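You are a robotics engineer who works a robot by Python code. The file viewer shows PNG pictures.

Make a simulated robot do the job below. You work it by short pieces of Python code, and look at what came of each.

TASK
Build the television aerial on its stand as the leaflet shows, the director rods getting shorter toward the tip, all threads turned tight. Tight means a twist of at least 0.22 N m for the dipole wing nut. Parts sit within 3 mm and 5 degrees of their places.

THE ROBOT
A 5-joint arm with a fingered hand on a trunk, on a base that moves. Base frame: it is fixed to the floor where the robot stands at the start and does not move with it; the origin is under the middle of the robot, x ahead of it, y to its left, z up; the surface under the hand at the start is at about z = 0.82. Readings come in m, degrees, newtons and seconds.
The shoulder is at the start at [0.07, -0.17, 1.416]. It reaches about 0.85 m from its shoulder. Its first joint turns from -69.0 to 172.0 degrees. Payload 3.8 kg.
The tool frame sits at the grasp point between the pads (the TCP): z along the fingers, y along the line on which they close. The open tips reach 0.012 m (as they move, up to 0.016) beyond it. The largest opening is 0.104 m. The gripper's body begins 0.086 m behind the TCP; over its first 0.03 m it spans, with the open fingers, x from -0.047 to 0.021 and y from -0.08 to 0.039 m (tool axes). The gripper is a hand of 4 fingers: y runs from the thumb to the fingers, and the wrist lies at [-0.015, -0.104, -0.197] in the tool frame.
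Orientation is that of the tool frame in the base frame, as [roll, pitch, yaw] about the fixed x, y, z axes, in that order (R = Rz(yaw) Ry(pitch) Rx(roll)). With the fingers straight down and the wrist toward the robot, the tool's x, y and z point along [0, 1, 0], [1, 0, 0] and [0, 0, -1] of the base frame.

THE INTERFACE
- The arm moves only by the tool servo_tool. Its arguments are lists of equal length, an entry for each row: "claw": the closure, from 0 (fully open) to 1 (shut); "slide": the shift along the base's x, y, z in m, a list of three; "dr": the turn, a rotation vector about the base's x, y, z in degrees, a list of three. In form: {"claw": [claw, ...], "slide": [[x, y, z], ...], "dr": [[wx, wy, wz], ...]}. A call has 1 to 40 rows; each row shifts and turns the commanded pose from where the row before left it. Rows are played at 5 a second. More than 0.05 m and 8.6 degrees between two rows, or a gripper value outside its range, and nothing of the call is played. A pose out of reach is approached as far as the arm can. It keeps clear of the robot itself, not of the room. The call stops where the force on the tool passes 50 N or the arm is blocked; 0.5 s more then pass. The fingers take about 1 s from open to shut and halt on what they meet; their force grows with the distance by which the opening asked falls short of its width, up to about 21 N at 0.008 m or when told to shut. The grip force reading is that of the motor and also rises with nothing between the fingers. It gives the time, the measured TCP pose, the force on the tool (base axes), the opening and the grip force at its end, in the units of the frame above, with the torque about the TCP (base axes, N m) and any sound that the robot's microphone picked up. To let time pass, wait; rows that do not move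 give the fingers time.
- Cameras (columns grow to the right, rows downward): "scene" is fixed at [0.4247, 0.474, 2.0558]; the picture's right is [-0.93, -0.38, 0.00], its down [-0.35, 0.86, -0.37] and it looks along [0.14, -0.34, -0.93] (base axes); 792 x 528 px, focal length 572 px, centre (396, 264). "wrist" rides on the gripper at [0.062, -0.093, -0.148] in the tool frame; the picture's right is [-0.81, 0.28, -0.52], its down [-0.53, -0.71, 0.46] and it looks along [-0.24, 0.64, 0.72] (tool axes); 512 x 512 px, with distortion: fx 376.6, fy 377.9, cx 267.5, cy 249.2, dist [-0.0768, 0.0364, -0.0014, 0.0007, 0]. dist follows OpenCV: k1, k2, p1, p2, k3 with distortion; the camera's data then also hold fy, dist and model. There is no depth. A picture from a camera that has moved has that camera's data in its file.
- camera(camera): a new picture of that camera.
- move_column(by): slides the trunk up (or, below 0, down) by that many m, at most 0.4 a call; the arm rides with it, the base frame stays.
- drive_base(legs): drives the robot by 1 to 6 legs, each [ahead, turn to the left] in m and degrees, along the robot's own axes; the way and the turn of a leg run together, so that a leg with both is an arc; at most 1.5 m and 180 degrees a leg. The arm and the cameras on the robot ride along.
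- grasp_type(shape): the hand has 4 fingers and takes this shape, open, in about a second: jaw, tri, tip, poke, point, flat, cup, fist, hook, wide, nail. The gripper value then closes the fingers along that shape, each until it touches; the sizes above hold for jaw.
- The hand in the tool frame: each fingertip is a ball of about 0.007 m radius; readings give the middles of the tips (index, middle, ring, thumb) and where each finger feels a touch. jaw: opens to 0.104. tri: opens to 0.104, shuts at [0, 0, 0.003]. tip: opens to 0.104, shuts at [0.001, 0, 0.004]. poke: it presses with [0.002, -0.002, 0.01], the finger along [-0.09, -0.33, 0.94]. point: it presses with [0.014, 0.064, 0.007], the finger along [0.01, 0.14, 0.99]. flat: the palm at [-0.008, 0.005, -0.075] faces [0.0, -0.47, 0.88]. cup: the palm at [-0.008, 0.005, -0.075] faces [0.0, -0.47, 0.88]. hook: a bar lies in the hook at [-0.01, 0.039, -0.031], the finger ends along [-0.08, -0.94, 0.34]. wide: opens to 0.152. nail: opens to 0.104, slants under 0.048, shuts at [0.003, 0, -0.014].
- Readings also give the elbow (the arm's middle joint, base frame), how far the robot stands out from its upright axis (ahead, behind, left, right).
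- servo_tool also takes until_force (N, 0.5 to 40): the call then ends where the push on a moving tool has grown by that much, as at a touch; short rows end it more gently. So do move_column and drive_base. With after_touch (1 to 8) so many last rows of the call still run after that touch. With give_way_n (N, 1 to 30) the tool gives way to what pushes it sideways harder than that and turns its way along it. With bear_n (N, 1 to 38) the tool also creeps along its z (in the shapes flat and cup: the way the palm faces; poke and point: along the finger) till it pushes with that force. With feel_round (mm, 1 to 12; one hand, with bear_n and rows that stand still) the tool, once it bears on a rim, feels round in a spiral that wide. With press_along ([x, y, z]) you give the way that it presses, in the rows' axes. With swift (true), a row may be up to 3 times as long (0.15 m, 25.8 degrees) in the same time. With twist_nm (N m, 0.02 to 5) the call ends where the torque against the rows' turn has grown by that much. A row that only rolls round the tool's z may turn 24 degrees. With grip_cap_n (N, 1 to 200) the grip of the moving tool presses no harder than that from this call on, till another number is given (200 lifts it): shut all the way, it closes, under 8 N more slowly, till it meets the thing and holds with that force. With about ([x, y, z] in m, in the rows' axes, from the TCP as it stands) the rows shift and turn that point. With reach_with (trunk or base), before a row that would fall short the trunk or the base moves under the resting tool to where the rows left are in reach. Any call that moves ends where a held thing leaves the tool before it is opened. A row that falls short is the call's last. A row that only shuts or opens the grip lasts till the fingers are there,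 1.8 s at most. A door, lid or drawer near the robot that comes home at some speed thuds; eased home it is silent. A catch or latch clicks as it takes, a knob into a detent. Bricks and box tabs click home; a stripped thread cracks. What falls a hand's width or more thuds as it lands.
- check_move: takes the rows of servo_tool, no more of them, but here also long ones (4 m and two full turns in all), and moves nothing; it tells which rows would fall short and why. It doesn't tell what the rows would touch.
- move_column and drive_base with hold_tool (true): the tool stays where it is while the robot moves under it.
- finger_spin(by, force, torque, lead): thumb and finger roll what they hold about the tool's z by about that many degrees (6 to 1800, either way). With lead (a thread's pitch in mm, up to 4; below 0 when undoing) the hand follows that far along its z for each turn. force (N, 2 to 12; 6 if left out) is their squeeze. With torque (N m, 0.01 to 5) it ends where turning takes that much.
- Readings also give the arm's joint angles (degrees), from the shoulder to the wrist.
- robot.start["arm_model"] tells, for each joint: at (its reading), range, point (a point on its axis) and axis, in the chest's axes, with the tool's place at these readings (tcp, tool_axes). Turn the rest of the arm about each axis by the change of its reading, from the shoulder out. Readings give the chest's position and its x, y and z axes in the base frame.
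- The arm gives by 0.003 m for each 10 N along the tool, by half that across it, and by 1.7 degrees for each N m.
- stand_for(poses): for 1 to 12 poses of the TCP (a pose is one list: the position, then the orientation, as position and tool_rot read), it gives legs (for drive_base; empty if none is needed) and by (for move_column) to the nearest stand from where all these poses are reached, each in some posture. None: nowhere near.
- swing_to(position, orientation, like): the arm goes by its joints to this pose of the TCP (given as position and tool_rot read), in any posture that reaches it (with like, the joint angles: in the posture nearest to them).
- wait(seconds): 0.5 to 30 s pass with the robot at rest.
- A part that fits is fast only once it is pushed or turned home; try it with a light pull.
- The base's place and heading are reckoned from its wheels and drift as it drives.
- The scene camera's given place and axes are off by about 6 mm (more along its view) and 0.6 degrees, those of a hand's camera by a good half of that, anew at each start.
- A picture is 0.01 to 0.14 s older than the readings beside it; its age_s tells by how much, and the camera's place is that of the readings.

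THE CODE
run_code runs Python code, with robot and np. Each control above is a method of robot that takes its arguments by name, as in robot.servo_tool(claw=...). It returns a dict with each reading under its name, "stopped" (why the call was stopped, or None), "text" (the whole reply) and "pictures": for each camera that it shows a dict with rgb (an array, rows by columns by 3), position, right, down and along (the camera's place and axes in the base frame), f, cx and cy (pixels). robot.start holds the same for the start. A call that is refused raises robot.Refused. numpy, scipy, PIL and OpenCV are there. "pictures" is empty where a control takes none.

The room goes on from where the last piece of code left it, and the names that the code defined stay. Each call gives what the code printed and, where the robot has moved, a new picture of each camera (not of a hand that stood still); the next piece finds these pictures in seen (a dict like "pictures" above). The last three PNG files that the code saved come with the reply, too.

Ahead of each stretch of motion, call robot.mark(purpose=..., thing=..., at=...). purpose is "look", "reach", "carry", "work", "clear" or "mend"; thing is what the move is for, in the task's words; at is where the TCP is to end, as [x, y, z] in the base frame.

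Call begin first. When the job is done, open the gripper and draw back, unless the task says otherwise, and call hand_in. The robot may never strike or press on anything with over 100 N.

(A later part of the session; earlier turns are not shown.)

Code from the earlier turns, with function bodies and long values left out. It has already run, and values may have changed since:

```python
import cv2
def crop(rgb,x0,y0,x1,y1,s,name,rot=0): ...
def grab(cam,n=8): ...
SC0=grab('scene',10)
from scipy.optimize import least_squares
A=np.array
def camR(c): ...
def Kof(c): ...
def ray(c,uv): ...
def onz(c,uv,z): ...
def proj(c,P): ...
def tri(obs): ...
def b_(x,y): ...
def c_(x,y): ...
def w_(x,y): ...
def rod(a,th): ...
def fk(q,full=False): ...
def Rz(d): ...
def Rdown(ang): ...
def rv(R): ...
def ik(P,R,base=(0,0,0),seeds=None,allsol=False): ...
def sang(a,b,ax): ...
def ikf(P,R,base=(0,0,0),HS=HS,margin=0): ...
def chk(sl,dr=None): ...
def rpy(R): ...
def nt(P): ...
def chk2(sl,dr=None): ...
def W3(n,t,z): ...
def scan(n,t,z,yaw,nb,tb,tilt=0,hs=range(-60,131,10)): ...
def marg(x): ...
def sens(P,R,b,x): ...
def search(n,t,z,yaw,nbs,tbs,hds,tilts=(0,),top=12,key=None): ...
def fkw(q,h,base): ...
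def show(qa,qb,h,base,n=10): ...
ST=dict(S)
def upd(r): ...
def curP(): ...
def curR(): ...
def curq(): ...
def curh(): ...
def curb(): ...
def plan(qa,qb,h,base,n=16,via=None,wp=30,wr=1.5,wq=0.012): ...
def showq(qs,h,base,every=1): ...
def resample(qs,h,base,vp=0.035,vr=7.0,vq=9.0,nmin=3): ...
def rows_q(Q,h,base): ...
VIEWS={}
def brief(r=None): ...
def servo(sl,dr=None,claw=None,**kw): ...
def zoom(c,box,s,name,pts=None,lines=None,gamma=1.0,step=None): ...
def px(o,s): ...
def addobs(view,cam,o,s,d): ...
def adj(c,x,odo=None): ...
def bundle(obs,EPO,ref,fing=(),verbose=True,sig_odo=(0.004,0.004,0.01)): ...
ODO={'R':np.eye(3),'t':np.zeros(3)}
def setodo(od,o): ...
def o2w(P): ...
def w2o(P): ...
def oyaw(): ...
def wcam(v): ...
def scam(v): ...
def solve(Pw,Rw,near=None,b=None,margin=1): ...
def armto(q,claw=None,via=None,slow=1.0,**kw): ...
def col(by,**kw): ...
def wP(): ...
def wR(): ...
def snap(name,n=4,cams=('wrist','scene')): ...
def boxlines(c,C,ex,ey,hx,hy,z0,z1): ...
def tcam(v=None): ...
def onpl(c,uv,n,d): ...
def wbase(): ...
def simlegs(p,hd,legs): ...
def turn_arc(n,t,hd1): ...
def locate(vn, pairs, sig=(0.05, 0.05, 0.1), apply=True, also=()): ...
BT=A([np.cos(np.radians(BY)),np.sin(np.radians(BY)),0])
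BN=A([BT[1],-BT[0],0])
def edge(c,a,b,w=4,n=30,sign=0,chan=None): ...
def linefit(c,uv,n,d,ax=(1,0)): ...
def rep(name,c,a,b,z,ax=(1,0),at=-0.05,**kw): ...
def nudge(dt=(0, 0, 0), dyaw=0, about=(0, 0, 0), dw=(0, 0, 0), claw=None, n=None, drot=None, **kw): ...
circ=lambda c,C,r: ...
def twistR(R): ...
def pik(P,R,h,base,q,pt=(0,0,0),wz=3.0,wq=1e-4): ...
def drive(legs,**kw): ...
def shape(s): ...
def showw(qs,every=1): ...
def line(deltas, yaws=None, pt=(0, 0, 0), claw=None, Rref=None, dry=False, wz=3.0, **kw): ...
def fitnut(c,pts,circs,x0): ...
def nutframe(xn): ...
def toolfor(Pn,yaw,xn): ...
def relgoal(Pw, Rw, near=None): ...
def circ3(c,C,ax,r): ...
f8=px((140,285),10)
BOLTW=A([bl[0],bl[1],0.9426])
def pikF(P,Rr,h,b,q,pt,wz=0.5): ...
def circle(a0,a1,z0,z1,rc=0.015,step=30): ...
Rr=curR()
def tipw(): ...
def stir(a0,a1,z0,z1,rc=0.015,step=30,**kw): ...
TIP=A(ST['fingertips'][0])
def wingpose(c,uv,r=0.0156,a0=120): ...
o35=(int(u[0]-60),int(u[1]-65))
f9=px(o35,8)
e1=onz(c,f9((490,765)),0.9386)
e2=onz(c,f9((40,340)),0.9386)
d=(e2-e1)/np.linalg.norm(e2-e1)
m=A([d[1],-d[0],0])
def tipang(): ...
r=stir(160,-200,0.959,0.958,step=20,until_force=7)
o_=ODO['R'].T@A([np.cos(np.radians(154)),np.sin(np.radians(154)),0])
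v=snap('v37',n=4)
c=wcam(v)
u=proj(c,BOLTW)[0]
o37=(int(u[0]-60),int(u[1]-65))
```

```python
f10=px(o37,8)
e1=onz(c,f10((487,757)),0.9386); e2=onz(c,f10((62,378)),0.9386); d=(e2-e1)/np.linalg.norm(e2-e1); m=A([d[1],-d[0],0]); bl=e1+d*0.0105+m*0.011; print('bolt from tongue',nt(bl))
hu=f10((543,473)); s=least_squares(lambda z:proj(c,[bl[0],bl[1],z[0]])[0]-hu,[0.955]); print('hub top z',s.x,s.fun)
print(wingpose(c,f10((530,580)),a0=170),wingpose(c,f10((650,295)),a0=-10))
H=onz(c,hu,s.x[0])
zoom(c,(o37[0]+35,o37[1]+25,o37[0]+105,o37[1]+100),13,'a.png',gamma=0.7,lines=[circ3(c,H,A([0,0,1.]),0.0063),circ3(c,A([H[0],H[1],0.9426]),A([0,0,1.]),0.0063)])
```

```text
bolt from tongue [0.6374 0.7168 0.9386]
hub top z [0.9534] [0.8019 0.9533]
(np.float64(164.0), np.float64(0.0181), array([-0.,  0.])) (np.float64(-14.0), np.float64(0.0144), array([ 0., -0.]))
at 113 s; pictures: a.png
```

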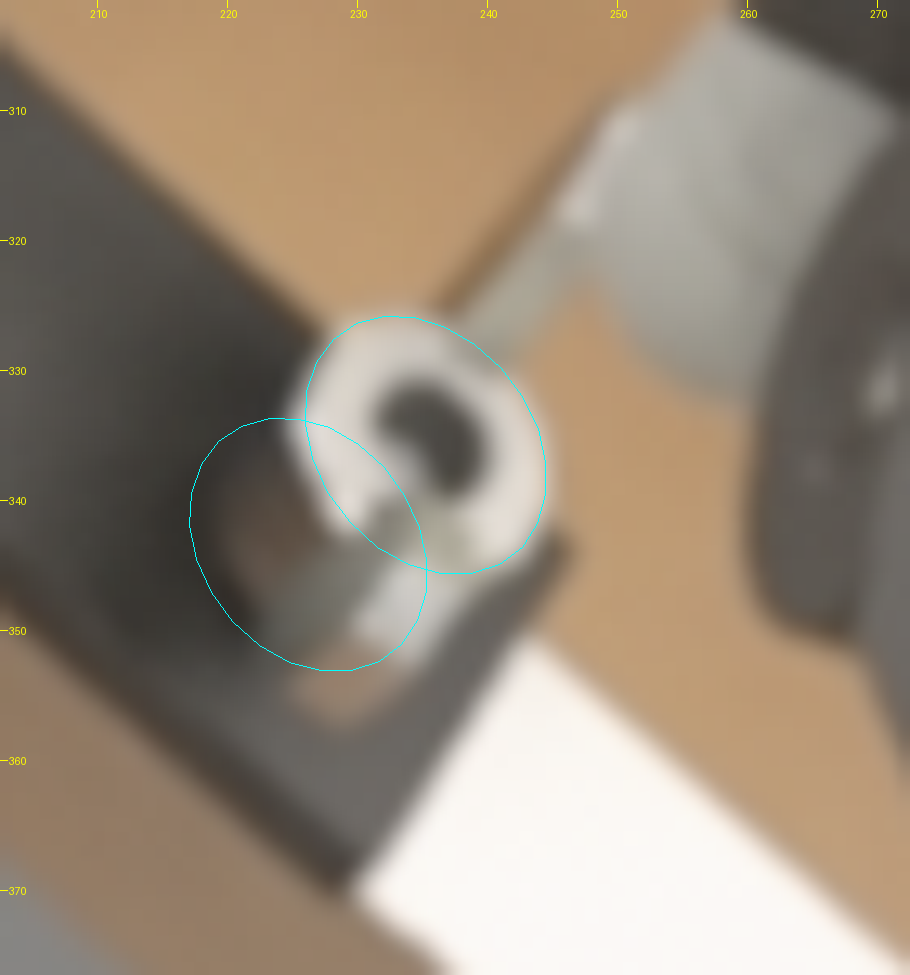

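```python
TIP=A([0.0018,0.0002,0.0032])
P0=curP()+curR()@TIP; g=circle(-100,-130,0.958,0.958,rc=0.0135)[0]-P0
line([g*A([0.5,0.5,0.15]),g*A([0.95,0.95,0.4]),g*A([1,1,0.7]),g],pt=TIP,Rref=Rr,wz=0.5); print(tipang())
r=stir(-100,-100-39*24,0.9578,0.9552,rc=0.0125,step=24,until_force=6); print(tipang(),r.get('touch'))
v=snap('v38',n=4); c=wcam(v); u=proj(c,BOLTW)[0]; o38=(int(u[0]-60),int(u[1]-65)); zoom(c,(u[0]-60,u[1]-65,u[0]+60,u[1]+35),8,'a.png',gamma=0.8)
```

```text
yaw/lean [(np.float64(-6.4), np.float64(10.3)), (np.float64(-6.5), np.float64(10.7)), (np.float64(-6.4), np.float64(10.8)), (np.float64(-6.0), np.float64(10.0)), (np.float64(-5.6), np.float64(9.2)), (np.float64(-5.6), np.float64(9.2))] max dq 2.8
stop: None | P [0.8248 0.4674 0.9594] nt [0.6215 0.7159 0.9594] rpy [170.6, 0.5, 84.5] F [-0.5, -0.9, -0.3] T [0.01, 0.02, 0.0] gap 0.0 gf 0.1
   q [-20.3  50.3 100.5 -68.1  87.1] h 1.4378 base [0.1838, 0.4346, 58.2] clk 114.3
    {"joints allow a turn about the tool's z of": [0.0, 0.0]}
(np.float64(-99.0), np.float64(0.0153), np.float64(0.0135))
yaw/lean [(np.float64(-5.5), np.float64(9.3)), (np.float64(-4.7), np.float64(8.0)), (np.float64(-5.4), np.float64(9.1)), (np.float64(-5.6), np.float64(9.2)), (np.float64(-4.6), np.float64(8.0)), (np.float64(-5.4), np.float64(9.0)), (np.float64(-5.6), np.float64(9.1)), (np.float64(-4.6), np.float64(7.9)), (np.float64(-5.0), np.float64(8.6))] max dq 1.3
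stop: stopped in row 6: the force on the tool changed by as much as was asked; the commanded pose now lies on the row's line, as far along as the tool got | P [0.814  0.4879 0.9606] nt [0.6044 0.7316 0.9606] rpy [172.1, -0.2, 85.3] F [-1.6, -1.4, 0.2] T [0.0, 0.01, 0.0] gap 0.0 gf 0.0
   q [-17.6  47.4 101.5 -70.1  83.7] h 1.4386 base [0.1839, 0.4346, 58.3] clk 116.2
    {'touch': [[0.0067, 0.007, 0.0035], None, None, None], "joints allow a turn about the tool's z of": [0.0, 0.0], 'stopped in row 6': "the force on the tool changed by as much as was asked; the commanded pose now lies on the row's line, as far along as the tool got"}
(np.float64(152.0), np.float64(0.0139), np.float64(0.0144)) [[0.0067, 0.007, 0.0035], None, None, None]
at 116 s; pictures: scene, wrist, a.png
```

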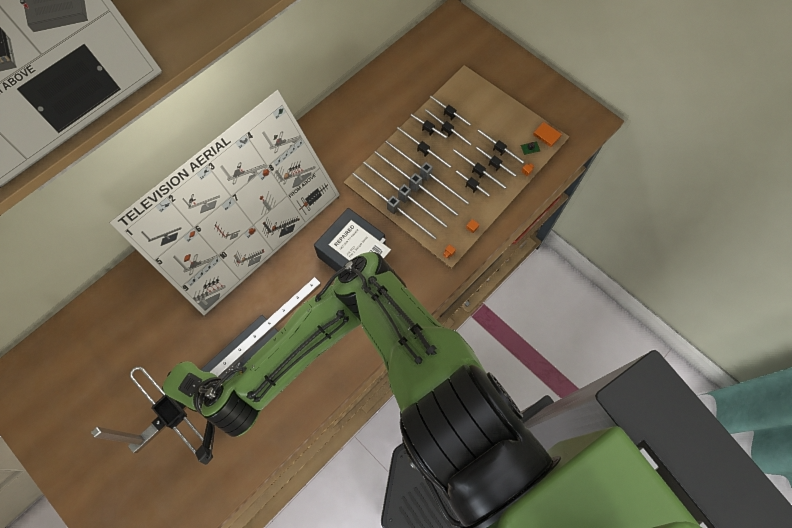

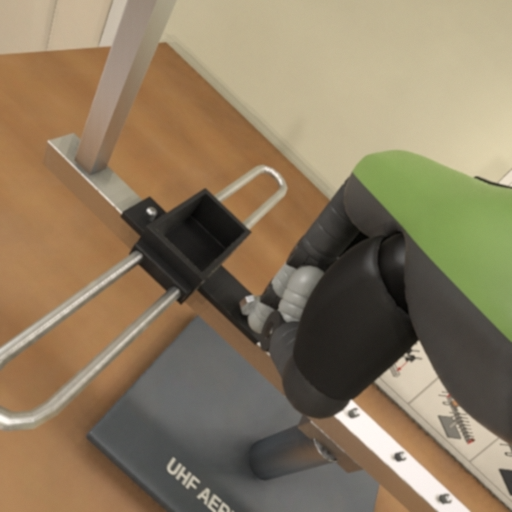

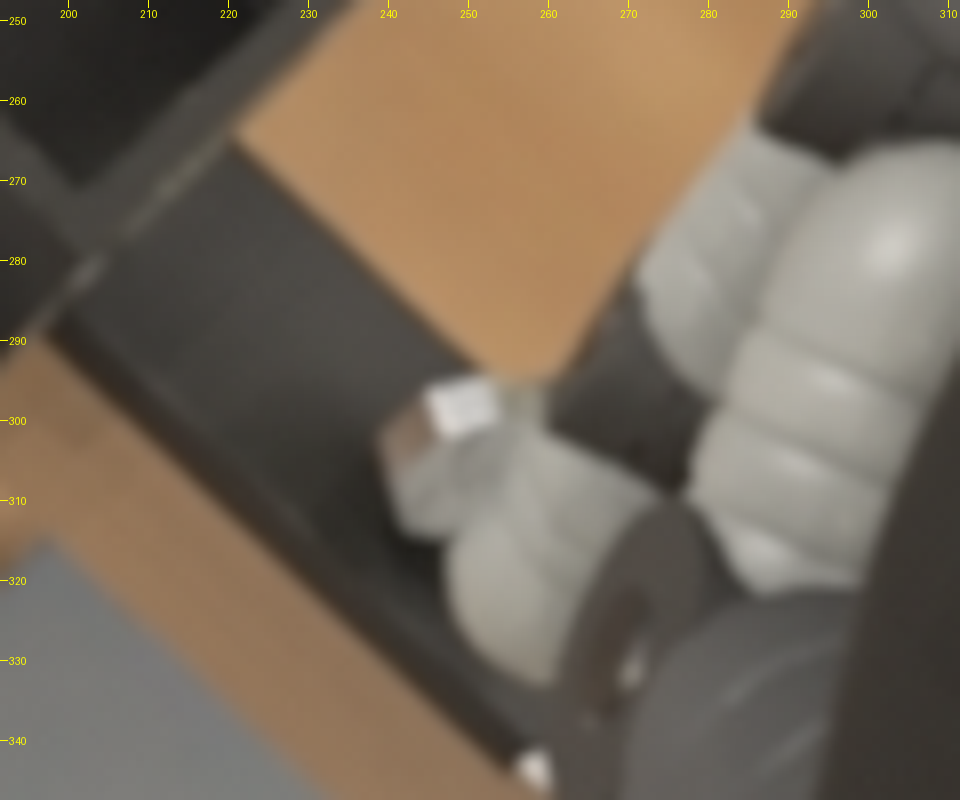

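```python
def bestP(v=None):
    p=fkw(curq(),curh(),curb())[0]; L=[curP(),p]
    if v is not None: L.append(v['wrist']['position']-curR()@A([0.062,-0.0926,-0.1477]))
    return np.mean(L,0)
def stir(a0,a1,z0,z1,rc=0.015,step=30,v=None,**kw):
    P0=bestP(v)+curR()@TIP; d=o2w(P0)-BOLTW; print('start ang %.0f r %.4f z %.4f'%(np.degrees(np.arctan2(d[1],d[0])),np.hypot(*d[:2]),d[2]))
    return line([P_-P0 for P_ in circle(a0,a1,z0,z1,rc,step)[1:]],pt=TIP,Rref=Rr,wz=0.5,**kw)
r=stir(144,144-31*24,0.9578,0.9558,rc=0.0125,step=24,v=v,until_force=10); print(tipang(),r.get('touch'),ST['fingertips'][0])
v=snap('v39',n=4); c=wcam(v); u=proj(c,BOLTW)[0]; o39=(int(u[0]-60),int(u[1]-65)); zoom(c,(u[0]-60,u[1]-65,u[0]+60,u[1]+35),8,'a.png',gamma=0.8)
```

```text
start ang 160 r 0.0134 z 0.0156
yaw/lean [(np.float64(-4.8), np.float64(7.9)), (np.float64(-5.0), np.float64(8.6)), (np.float64(-5.7), np.float64(9.4)), (np.float64(-5.2), np.float64(8.5)), (np.float64(-4.5), np.float64(7.9)), (np.float64(-5.2), np.float64(8.8)), (np.float64(-5.6), np.float64(9.2)), (np.float64(-4.9), np.float64(8.1)), (np.float64(-4.4), np.float64(7.8))] max dq 1.9
stop: stopped in row 3: the force on the tool changed by as much as was asked; the commanded pose now lies on the row's line, as far along as the tool got | P [0.8178 0.4926 0.9617] nt [0.6065 0.7373 0.9617] rpy [172.0, -0.1, 85.3] F [-2.2, 1.0, 0.7] T [-0.03, -0.01, 0.0] gap 0.0 gf 0.0
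   q [-16.1  46.8 100.4 -70.1  82.5] h 1.4381 base [0.1839, 0.4347, 58.3] clk 117.5
    {'touch': [[0.0048, 0.0066, 0.0015], None, None, None], "joints allow a turn about the tool's z of": [0.0, 0.0], 'stopped in row 3': "the force on the tool changed by as much as was asked; the commanded pose now lies on the row's line, as far along as the tool got"}
(np.float64(136.0), np.float64(0.0141), np.float64(0.0169)) [[0.0048, 0.0066, 0.0015], None, None, None] [0.0014, -0.0014, 0.002]
at 117 s; pictures: scene, wrist, a.png
```

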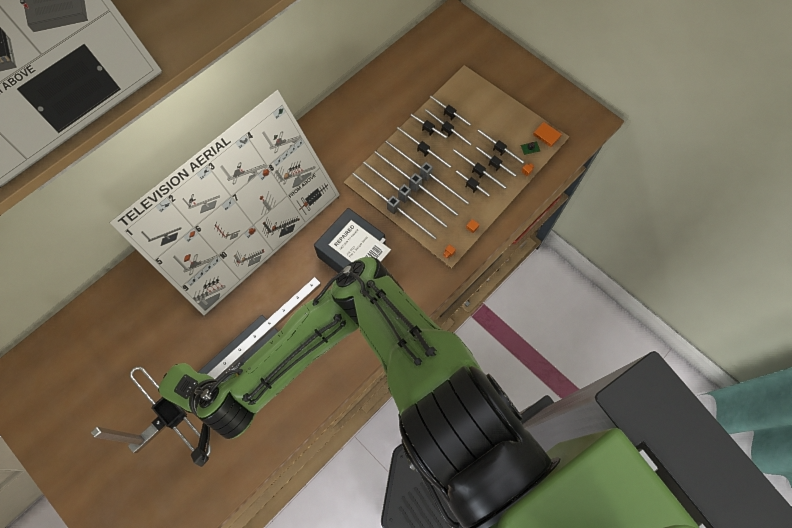

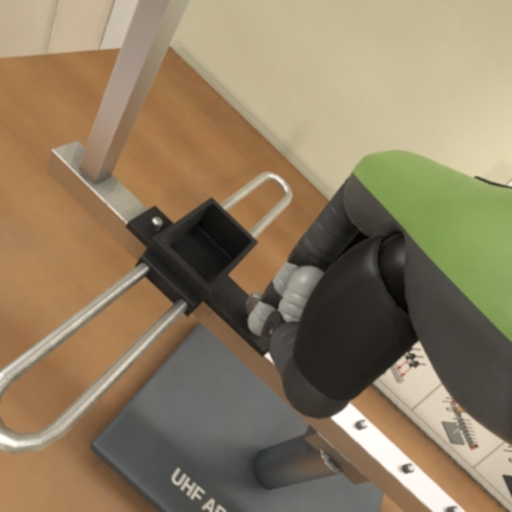

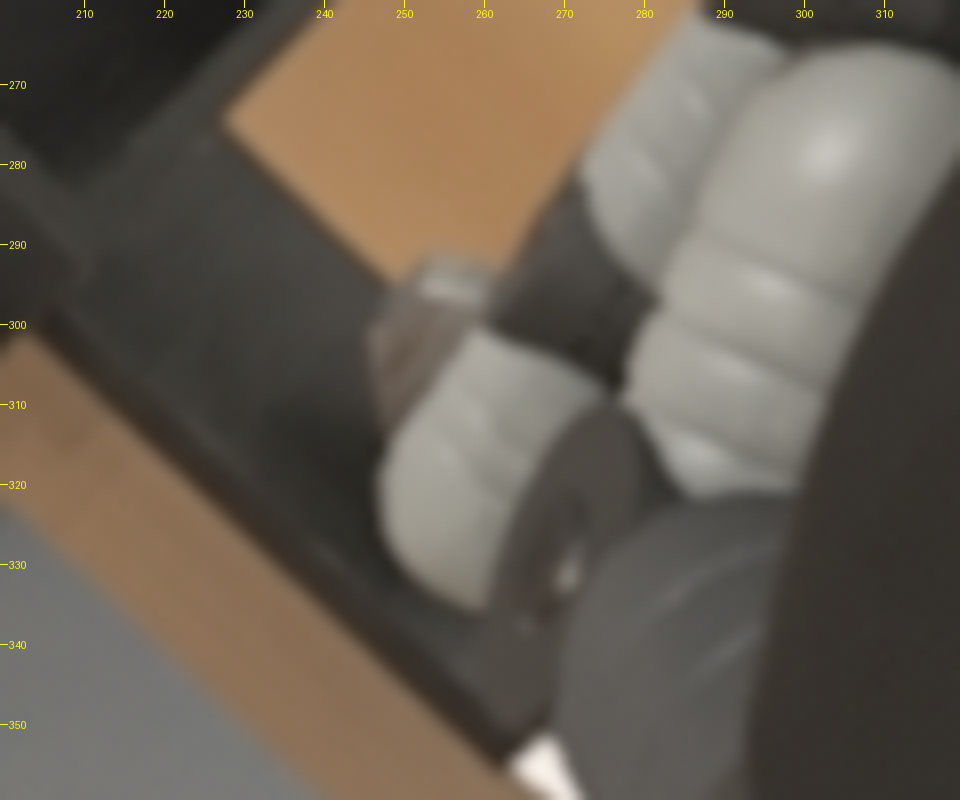

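```python
def shift(a,b,box):
    x0,y0,x1,y1=box; f=lambda c:np.float32(c['avg'][y0:y1,x0:x1].mean(2)); W=np.eye(2,3,dtype=np.float32)
    return cv2.findTransformECC(f(a),f(b),W,cv2.MOTION_TRANSLATION,(3,100,1e-6),None,3)[1][:,2]
print('post top',shift(SC0,v['scene'],(85,420,125,450)),'boom rear',shift(SC0,v['scene'],(122,436,148,460)))
print('v39',wingpose(c,px(o39,8)((455,280)),a0=97),'v38',wingpose(wcam(VIEWS['v38']),px(o38,8)((463,408)),a0=117),'v35',wingpose(wcam(VIEWS['v35']),f9((455,392)),a0=117))
for yaw in [20,10,0,-10,-20,-30,-40,-50]:
    print(yaw,[[z.round(2).tolist() for z in ikf(w2o(BOLTW+[0,0,0.017]),ODO['R'].T@Rdown(yaw)@rod(A([1.,0,0]),np.radians(-l)),curb(),HS=np.arange(1.1,1.6,0.004)) if z[0]<60] for l in (0,10)])
```

```text
post top [-0.0396  0.0262] boom rear [ 0.0864 -0.073 ]
v39 (np.float64(87.0), np.float64(0.0199), array([ 0., -0.])) v38 (np.float64(123.0), np.float64(0.0202), array([-0., -0.])) v35 (np.float64(117.0), np.float64(0.0199), array([0., 0.]))
20 [[], [[-47.07, 85.16, 107.15, -43.39, 111.87, 1.38], [-19.67, 44.65, 83.1, -31.92, 64.85, 1.51]]]
10 [[], [[-22.71, 50.78, 95.78, -49.49, 77.78, 1.46]]]
0 [[[-2.4, 32.76, 59.99, -38.87, 64.02, 1.59]], [[-20.28, 50.71, 100.08, -62.53, 83.16, 1.43]]]
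-10 [[[-5.12, 35.56, 72.49, -54.75, 74.38, 1.55]], [[-16.29, 49.51, 102.53, -74.82, 86.76, 1.41]]]
-20 [[[-4.41, 36.71, 78.05, -66.75, 82.27, 1.52]], [[-11.4, 48.23, 103.99, -86.81, 89.69, 1.39]]]
-30 [[[-2.2, 37.0, 80.43, -76.9, 88.98, 1.5]], [[-5.77, 47.25, 104.66, -98.58, 92.23, 1.37]]]
-40 [[[0.86, 36.81, 80.72, -85.65, 95.14, 1.48]], [[0.64, 46.81, 104.72, -110.31, 94.36, 1.33]]]
-50 [[[4.43, 36.3, 79.24, -92.99, 101.11, 1.47]], []]
at 117 s; pictures: none, as the robot has not moved
```

```python
o_=ODO['R'].T@A([np.cos(np.radians(185)),np.sin(np.radians(185)),0])
P0=curP(); goal=w2o(BOLTW+[0,0,0.055])-P0
line([o_*0.003+[0,0,0.002],o_*0.003+[0,0,0.013],goal*A([0.4,0.4,0.8]),goal],pt=(0,0,0),Rref=Rz(6)@curR(),wz=3)
v=snap('v40',n=6); c=wcam(v); u=proj(c,BOLTW)[0]; o40=(int(u[0]-50),int(u[1]-60)); zoom(c,(u[0]-50,u[1]-60,u[0]+50,u[1]+35),10,'a.png',gamma=0.7)
shape('tri')
```

```text
yaw/lean [(np.float64(-4.8), np.float64(8.0)), (np.float64(1.3), np.float64(9.0)), (np.float64(1.3), np.float64(9.9)), (np.float64(1.3), np.float64(11.6)), (np.float64(1.3), np.float64(12.6)), (np.float64(1.3), np.float64(12.6))] max dq 5.3
stop: None | P [0.8296 0.4821 0.9959] nt [0.6211 0.7314 0.9959] rpy [167.4, 0.7, 91.0] F [-0.3, 0.3, 0.5] T [0.0, -0.02, 0.0] gap 0.0 gf 0.0
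   q [-23.   55.8 105.9 -67.   87.6] h 1.4384 base [0.1838, 0.4346, 58.2] clk 118.8
    {"joints allow a turn about the tool's z of": [0.0, 0.0]}
stop: None | P [0.8293 0.4839 0.996 ] nt [0.6202 0.733  0.996 ] rpy [167.4, 0.7, 90.9] F [0.1, 0.9, -1.0] T [0.03, -0.02, 0.03] gap 0.0937 gf 0.0
   q [-23.   55.8 105.9 -67.1  87.6] h 1.4385 base [0.1838, 0.4346, 58.2] clk 119.7
[[0.008, 0.0563, 0.0037], [-0.0087, 0.0536, 0.004], [-0.025, -0.0075, -0.0551], [-0.0002, -0.0561, 0.0016]]
at 120 s; pictures: scene, wrist, a.png
```

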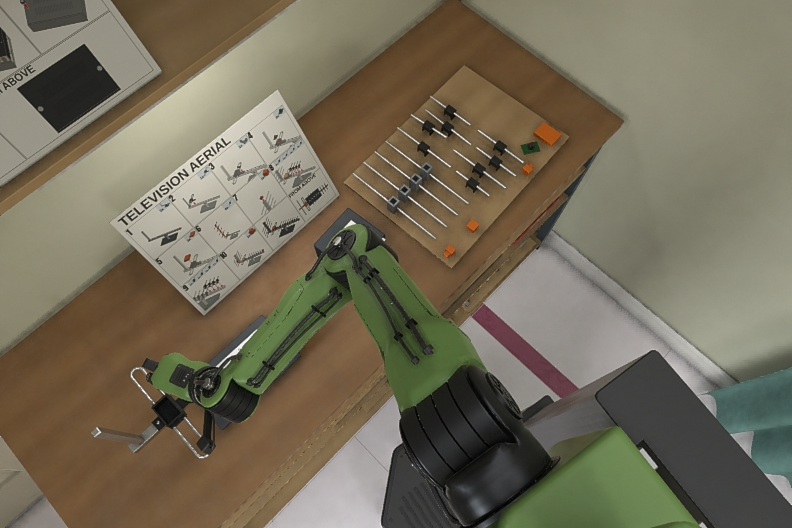

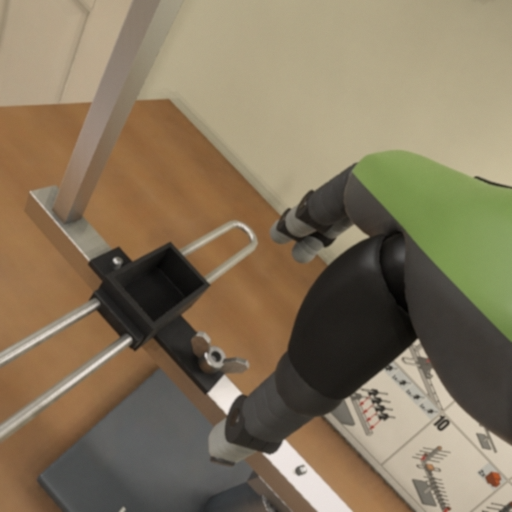

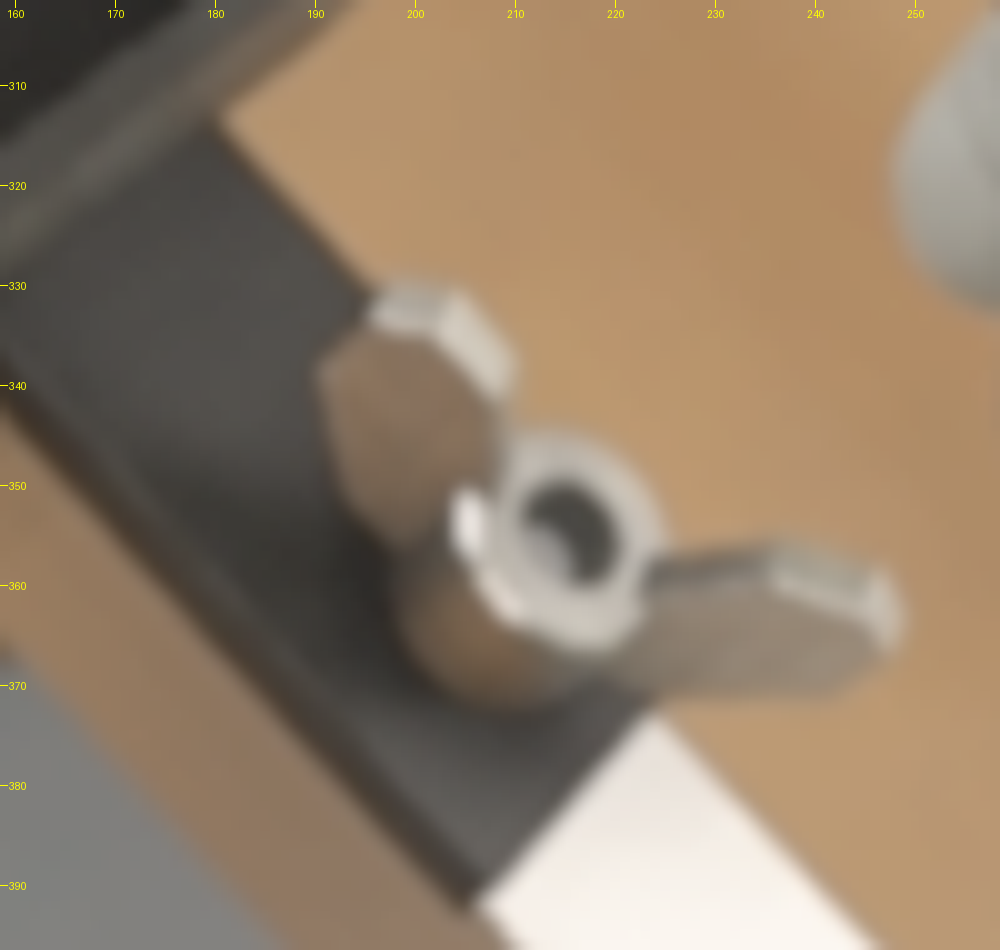

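```python
def boomloc(c,z=0.9386,t0=-0.016,t1=-0.036,w=5):
    out=[]
    for s in (-1,1):
        a,b=proj(c,A([BOLTW+BT*t+BN*s*0.009 for t in (t0,t1)])-[0,0,BOLTW[2]-z]); E=edge(c,a,b,w=w,n=12,chan=(0,0,1))
        out.append(np.median([(onz(c,e,z)-BOLTW)@BN for e in E]))
    a,b=proj(c,A([BOLTW-BT*0.0105+BN*s*0.006 for s in (-1,1)])); E=edge(c,a,b,w=5,n=8); te=np.median([(onz(c,e,0.9426)-BOLTW)@BT for e in E])
    return np.mean(out),out[1]-out[0],te
for vn,hu in [('v33',f8((609,546))),('v37',f10((543,473))),('v40',px(o40,10)((570,533)))]:
    cc=wcam(VIEWS[vn]); n0,wd,te=boomloc(cc); H=onpl(cc,hu,BN,BOLTW@BN+n0); print(vn,'n0 %.4f width %.4f end %.4f'%(n0,wd,te),'hub top above tongue %.4f'%(H[2]-0.9426),'hub from end %.4f'%((H-BOLTW)@BT-te))
print(wingpose(c,px(o40,10)((410,308)),a0=93),wingpose(c,px(o40,10)((850,590)),a0=-87))
```

```text
v33 n0 -0.0005 width 0.0176 end -0.0105 hub top above tongue 0.0134 hub from end 0.0112
v37 n0 -0.0025 width 0.0175 end -0.0104 hub top above tongue 0.0118 hub from end 0.0111
v40 n0 -0.0032 width 0.0176 end -0.0099 hub top above tongue 0.0119 hub from end 0.0112
(np.float64(69.0), np.float64(0.0115), array([0.9 , 0.92])) (np.float64(-75.0), np.float64(0.0112), array([0., 0.]))
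at 120 s; pictures: none, as the robot has not moved
```

```python
BOLTW=BOLTW+BN*(-0.0025)
GP=A([0,0,0.0035]); Rr=Rz(6)@curR()
P0=bestP(v)+curR()@GP; goal=w2o(BOLTW+[0,0,0.0110])-P0; print(goal)
line([goal*A([0.5,0.5,0.05]),goal*A([1,1,0.15]),goal*A([1,1,0.25]),goal*A([1,1,0.3])],pt=GP,Rref=Rr,claw=[0.25,0.5,0.68,0.70]); 
col(goal[2]*0.7,until_force=3); print(ST['fingertips'],nt(wP()+wR()@GP-BOLTW))
v=snap('v41',n=3); zoom(tcam(v),(200,250,330,380),7,'a.png',gamma=0.8)
```

```text
[-0.0046  0.0027 -0.0397]
yaw/lean [(np.float64(1.0), np.float64(12.6)), (np.float64(7.0), np.float64(12.8)), (np.float64(7.0), np.float64(12.4)), (np.float64(7.0), np.float64(12.1)), (np.float64(7.0), np.float64(12.0)), (np.float64(7.0), np.float64(12.0))] max dq 6.4
stop: None | P [0.8244 0.4858 0.9851] nt [0.615  0.7331 0.9851] rpy [168.0, 0.3, 97.2] F [-0.3, -0.3, 0.1] T [-0.02, 0.0, 0.02] gap 0.0349 gf 3.4
   q [-25.3  56.3 104.9 -60.   85.5] h 1.4385 base [0.1838, 0.4346, 58.2] clk 121.2
    {"joints allow a turn about the tool's z of": [0.0, -10.0]}
stop: None | P [0.824  0.4854 0.9582] nt [0.6147 0.7326 0.9582] rpy [168.1, 0.3, 97.2] F [0.4, 0.4, 0.1] T [-0.01, 0.01, -0.01] gap 0.0307 gf 0.2
   q [-25.3  56.1 104.6 -59.7  85.4] h 1.4123 base [0.1838, 0.4346, 58.2] clk 123.5
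[[0.0088, 0.0234, 0.0037], [-0.0088, 0.0223, 0.0046], [-0.025, -0.0075, -0.0551], [0.0007, -0.0237, 0.0027]] [-0.0001 -0.0001  0.0122]
at 123 s; pictures: scene, wrist, a.png
```

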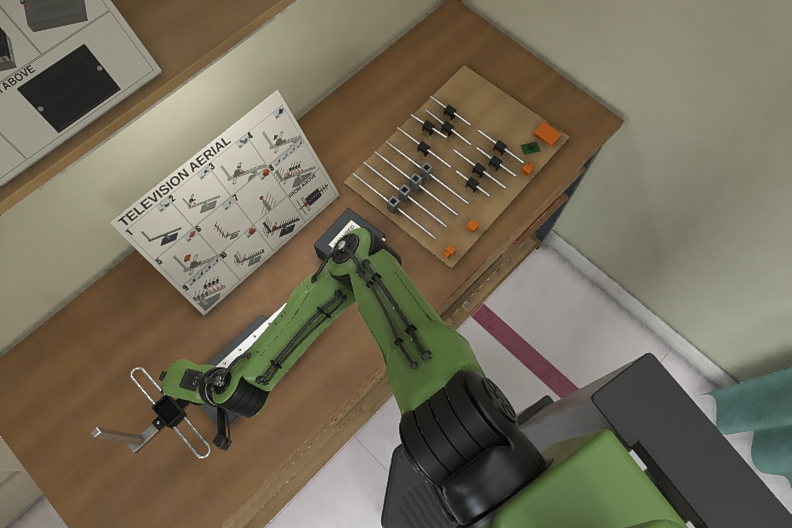

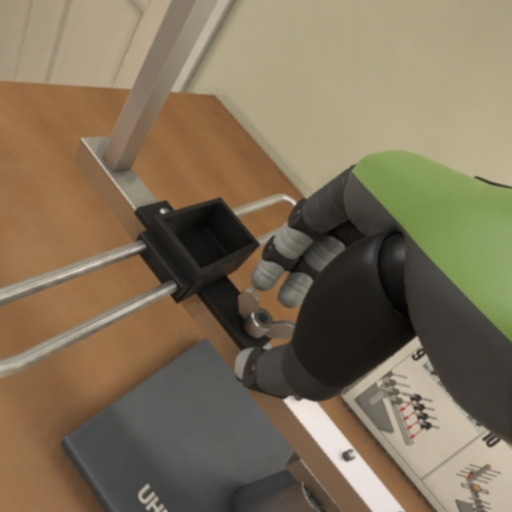

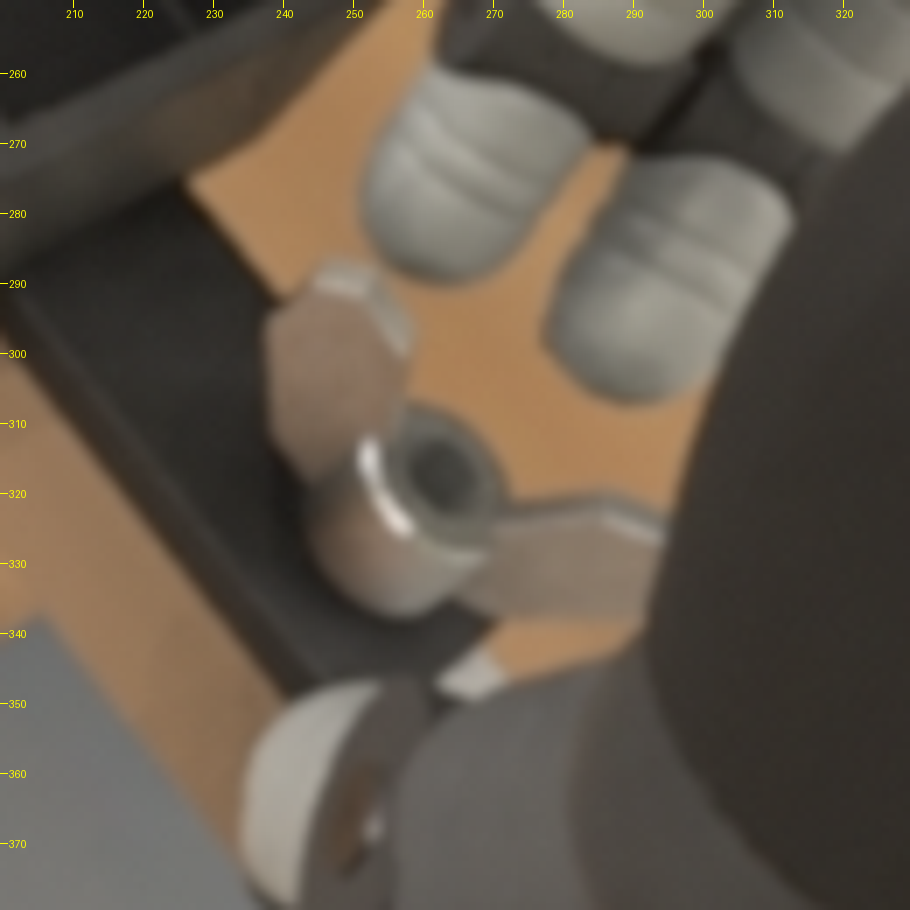

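```python
r=servo([[0,0,0]]*3,claw=[0.85,1,1],grip_cap_n=200); print(r['fingertips'])
n=12; ys=-np.linspace(0,48,n+1)[1:]
r=line([(0,0,0)]*n,ys,pt=GP,twist_nm=0.26); print(r['fingertips'])
r=robot.wait(seconds=0.5); brief(r)
v=snap('v42',n=3); zoom(tcam(v),(200,250,330,380),7,'a.png',gamma=0.8)
```

```text
stop: None | P [0.8238 0.4854 0.9582] nt [0.6145 0.7325 0.9582] rpy [168.1, 0.3, 97.2] F [-1.1, 0.9, 0.1] T [0.04, 0.03, 0.05] gap 0.005 gf 14.9
   q [-25.4  56.2 104.6 -59.6  85.5] h 1.4123 base [0.1838, 0.4346, 58.2] clk 125.7
    {'mean force': [0.19, 0.22, 0.2], 'touch': [[0.007, 0.0071, 0.0051], [-0.0065, 0.0043, 0.0029], None, [0.0007, -0.0025, 0.0025]], "joints allow a turn about the tool's z of": [0.0, -10.0]}
[[0.0091, 0.0109, 0.0036], [-0.0095, 0.0072, 0.0037], [-0.0248, -0.0063, -0.0601], [-0.0007, -0.0074, 0.0013]]
yaw/lean [(np.float64(7.2), np.float64(11.8)), (np.float64(3.2), np.float64(11.5)), (np.float64(-0.8), np.float64(11.0)), (np.float64(-4.8), np.float64(10.4)), (np.float64(-8.8), np.float64(9.7)), (np.float64(-12.8), np.float64(9.0)), (np.float64(-16.8), np.float64(8.3)), (np.float64(-20.8), np.float64(7.6)), (np.float64(-24.8), np.float64(6.9)), (np.float64(-28.8), np.float64(6.2)), (np.float64(-32.8), np.float64(5.6)), (np.float64(-36.8), np.float64(4.9)), (np.float64(-40.8), np.float64(4.4)), (np.float64(-40.8), np.float64(4.4))] max dq 4.3
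stop: None | P [0.8235 0.4877 0.9598] nt [0.6135 0.7346 0.9598] rpy [175.9, -0.8, 49.2] F [0.8, 1.3, 6.8] T [0.12, 0.06, 0.05] gap 0.0034 gf 21.2
   q [ -0.1  40.8  94.1 -99.4  97.3] h 1.4121 base [0.1838, 0.4346, 58.2] clk 128.6
    {'touch': [[0.0079, 0.0058, 0.0043], [-0.0081, 0.0032, 0.0025], None, [0.0006, -0.003, 0.0083]], "joints allow a turn about the tool's z of": [0.0, 0.0]}
[[0.0089, 0.0086, 0.0042], [-0.0095, 0.0072, 0.0037], [-0.0251, -0.004, -0.0659], [0.0002, -0.001, 0.0005]]
stop: None | P [0.8235 0.4875 0.9598] nt [0.6135 0.7344 0.9598] rpy [175.8, -0.8, 49.0] F [0.7, 0.2, 6.3] T [0.06, 0.04, 0.05] gap 0.0025 gf 21.0
   q [ -0.1  40.8  94.1 -99.4  97.4] h 1.4121 base [0.1838, 0.4346, 58.2] clk 129.2
    {'mean force': [0.98, 0.5, 6.33], 'touch': [[0.0079, 0.0059, 0.0053], [-0.0063, 0.0017, 0.0029], None, [0.0016, -0.0034, 0.0076]]}
at 129 s; pictures: scene, wrist, a.png
```

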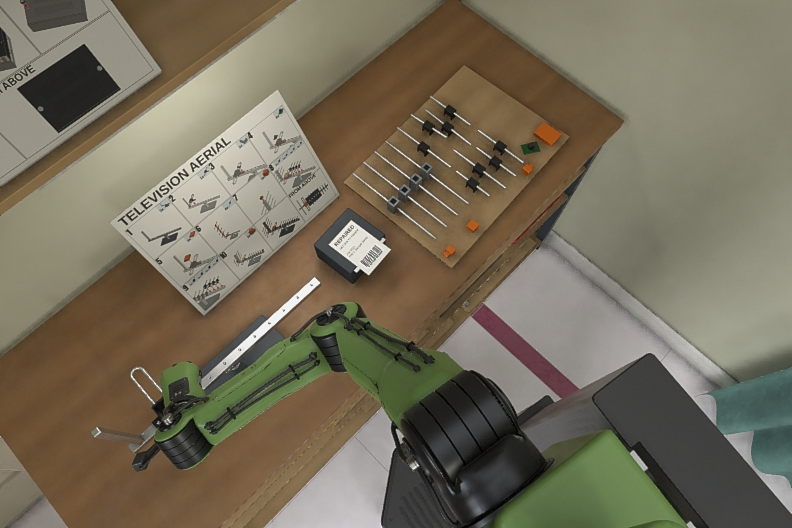

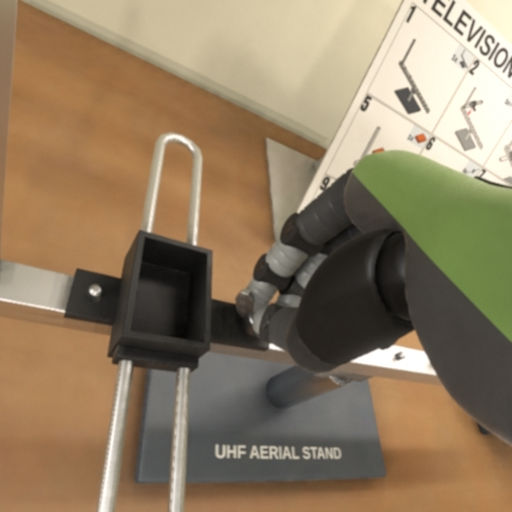

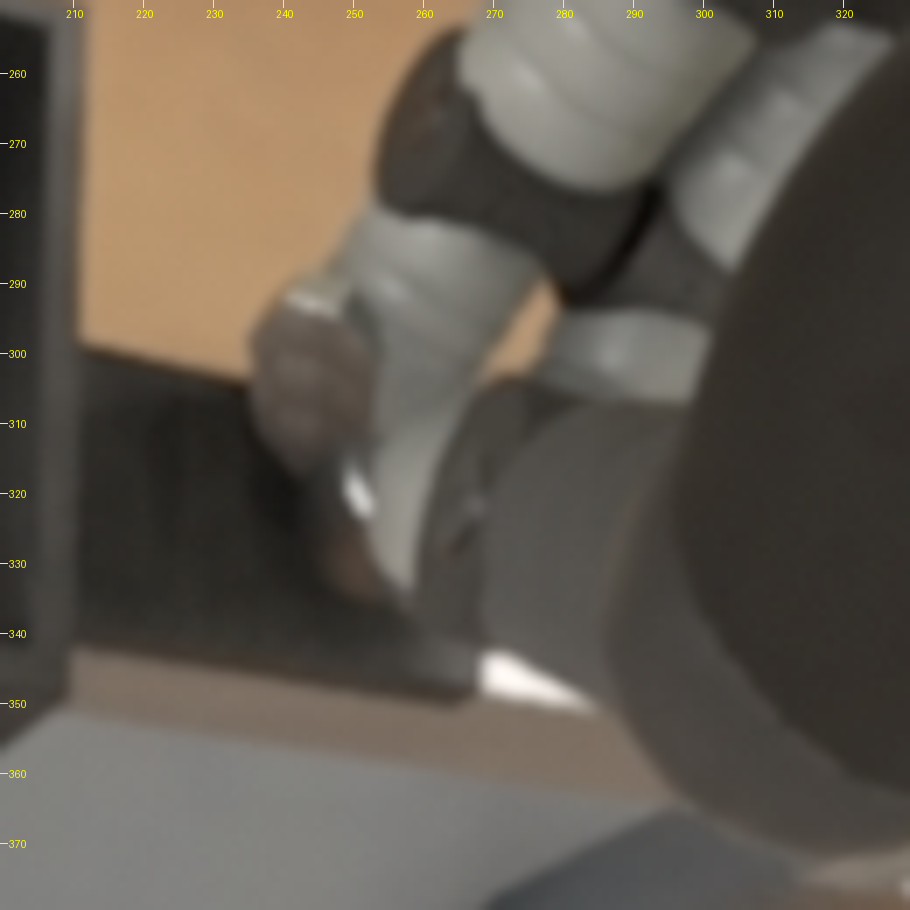

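```python
servo([[0,0,0]]*2,claw=[0.85,0.72])
def Rlean(yaw,l): return ODO['R'].T@Rdown(yaw)@rod(A([1.,0,0]),np.radians(-l))
for yaw in [20,10,0]:
    for l in (18,24): print(yaw,l,[z.round(2).tolist() for z in ikf(w2o(BOLTW+[0,0,0.021]),Rlean(yaw,l),curb(),HS=np.arange(1.1,1.6,0.004)) if z[0]<60])
col(0.04)
v=snap('v43',n=6); c=wcam(v); u=proj(c,BOLTW)[0]; o43=(int(u[0]-50),int(u[1]-60)); zoom(c,(u[0]-50,u[1]-60,u[0]+50,u[1]+35),10,'a.png',gamma=0.7); print(boomloc(c))
```

```text
stop: None | P [0.8237 0.4885 0.9592] nt [0.6134 0.7354 0.9592] rpy [176.0, -0.8, 49.2] F [-0.6, 0.8, -0.9] T [-0.02, 0.0, 0.0] gap 0.0288 gf 0.1
   q [  0.   40.8  94.3 -99.6  97.4] h 1.4137 base [0.1838, 0.4346, 58.2] clk 131.5
    {'mean force': [0.61, -1.18, 1.21], "joints allow a turn about the tool's z of": [0.0, 0.0]}
20 18 []
20 24 []
10 18 []
10 24 []
0 18 [[-30.37, 68.57, 116.39, -73.94, 101.3, 1.34]]
0 24 [[-41.76, 86.51, 122.78, -80.07, 121.64, 1.3]]
stop: None | P [0.8245 0.4889 0.999 ] nt [0.614  0.7361 0.999 ] rpy [175.9, -0.9, 49.0] F [-0.3, -0.7, -0.3] T [-0.02, 0.0, 0.0] gap 0.0299 gf 0.0
   q [  0.   40.9  94.5 -99.8  97.4] h 1.4511 base [0.1838, 0.4346, 58.2] clk 132.7
(np.float64(0.0001678292322782101), np.float64(0.01829833749410271), np.float64(-0.008933200823359631))
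at 133 s; pictures: scene, wrist, a.png
```

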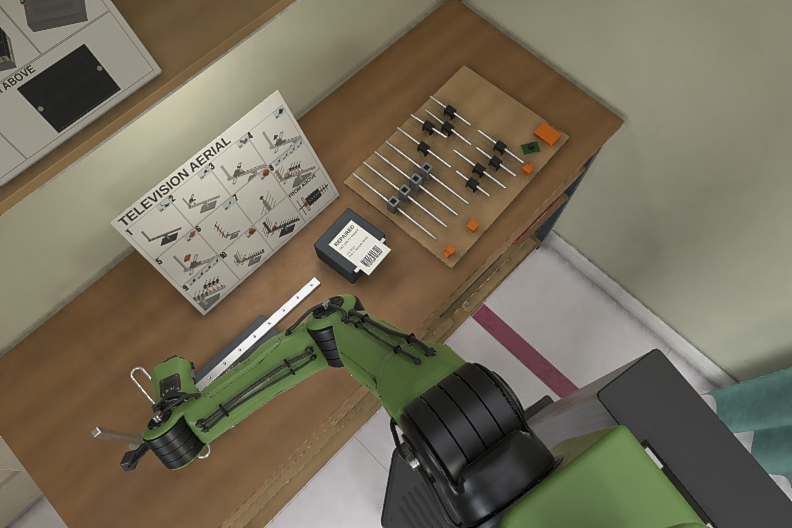

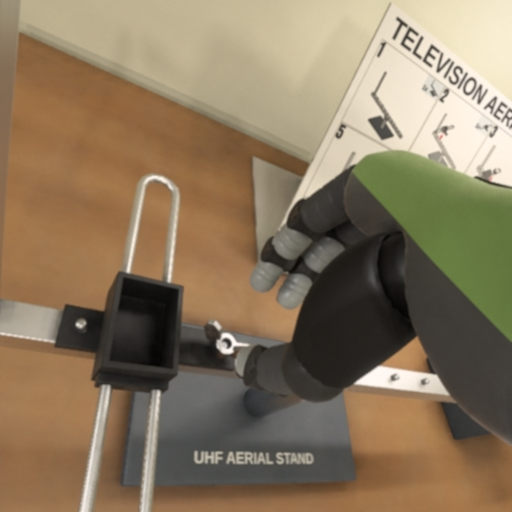

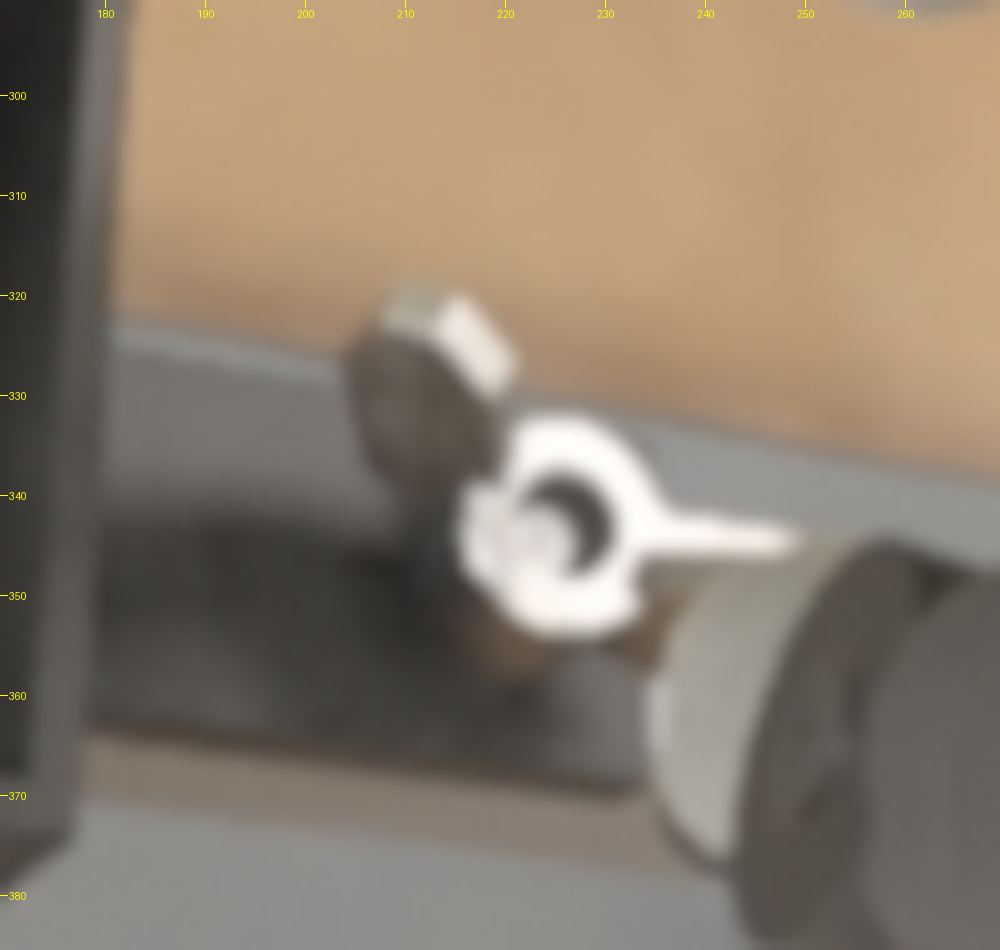

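```python
shape('poke')
Rr=Rlean(-5,19); Pt=circle(-44,-74,0.9605,0.9605,rc=0.0125)[0]
xg=[z for z in ikf(Pt-Rr@TIP,Rr,curb(),HS=np.arange(1.1,1.6,0.002)) if z[0]<60][0]; print(xg)
showw(plan(curq(),xg[:5],curh(),curb()),4)
armto(xg)
col(0.985-(wP()+wR()@TIP)[2])
v=snap('v44',n=6); c=wcam(v); u=proj(c,BOLTW)[0]; o44=(int(u[0]-50),int(u[1]-60)); zoom(c,(u[0]-50,u[1]-60,u[0]+70,u[1]+35),8,'a.png',gamma=0.7,pts=[proj(c,BOLTW+[0,0,0.0118])[0]]); print(boomloc(c),ST['fingertips'],tipang())
```

```text
stop: None | P [0.8229 0.4881 1.0004] nt [0.6128 0.7348 1.0004] rpy [175.8, -0.6, 49.0] F [0.1, 0.1, 0.3] T [0.01, -0.02, 0.01] gap 0.0001 gf 0.0
   q [  0.   40.9  94.6 -99.9  97.4] h 1.4511 base [0.1838, 0.4346, 58.2] clk 134.3
[[0.0025, 0.0044, 0.0039], [-0.0093, -0.0033, -0.0438], [-0.0253, -0.0071, -0.0482], [0.0113, -0.001, -0.0388]]
[-28.493   67.3042 115.5266 -78.0198 101.9836   1.3409]
[   0.   41.   95. -100.   97.] tcp [0.634 0.72  1.001] yaw -42 lean 4 knuckle [0.677 0.701 1.044] cam [0.561 0.815 1.142]
[ -6.  45. 101. -95.  96.] tcp [0.638 0.716 1.018] yaw -33 lean 8 knuckle [0.68  0.704 1.064] cam [0.541 0.796 1.154]
[-13.  51. 107. -90.  96.] tcp [0.642 0.713 1.037] yaw -24 lean 12 knuckle [0.682 0.707 1.086] cam [0.524 0.775 1.165]
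[-21.  58. 112. -84.  98.] tcp [0.645 0.71  1.056] yaw -14 lean 16 knuckle [0.682 0.712 1.108] cam [0.509 0.754 1.175]
[-28.  67. 116. -78. 102.] tcp [0.647 0.71  1.074] yaw -5 lean 19 knuckle [0.68  0.718 1.128] cam [0.5   0.736 1.183]
stop: None | P [0.8336 0.4742 1.0728] nt [0.6275 0.7253 1.0728] rpy [160.8, -0.2, 86.0] F [0.1, -0.4, -0.3] T [0.0, 0.0, 0.0] gap 0.0001 gf 0.0
   q [-28.6  67.6 115.3 -77.8 102.5] h 1.4511 base [0.1838, 0.4346, 58.2] clk 136.3
    {"joints allow a turn about the tool's z of": [0.0, -10.0]}
stop: None | P [0.8339 0.4738 0.9888] nt [0.6279 0.725  0.9888] rpy [161.0, 0.1, 85.9] F [0.7, 0.1, -0.6] T [0.0, 0.0, -0.01] gap 0.0001 gf 0.1
   q [-28.1  66.9 115.2 -78.  101.4] h 1.367 base [0.1838, 0.4346, 58.2] clk 137.8
(np.float64(0.000412543384879587), np.float64(0.017712770716590644), np.float64(-0.01008577601014686)) [[0.0018, 0.0001, 0.0031], [-0.0088, -0.0039, -0.0477], [-0.0248, -0.0072, -0.0554], [0.0054, -0.0034, -0.0414]] (np.float64(-45.0), np.float64(0.0143), np.float64(0.0433))
at 138 s; pictures: scene, wrist, a.png
```

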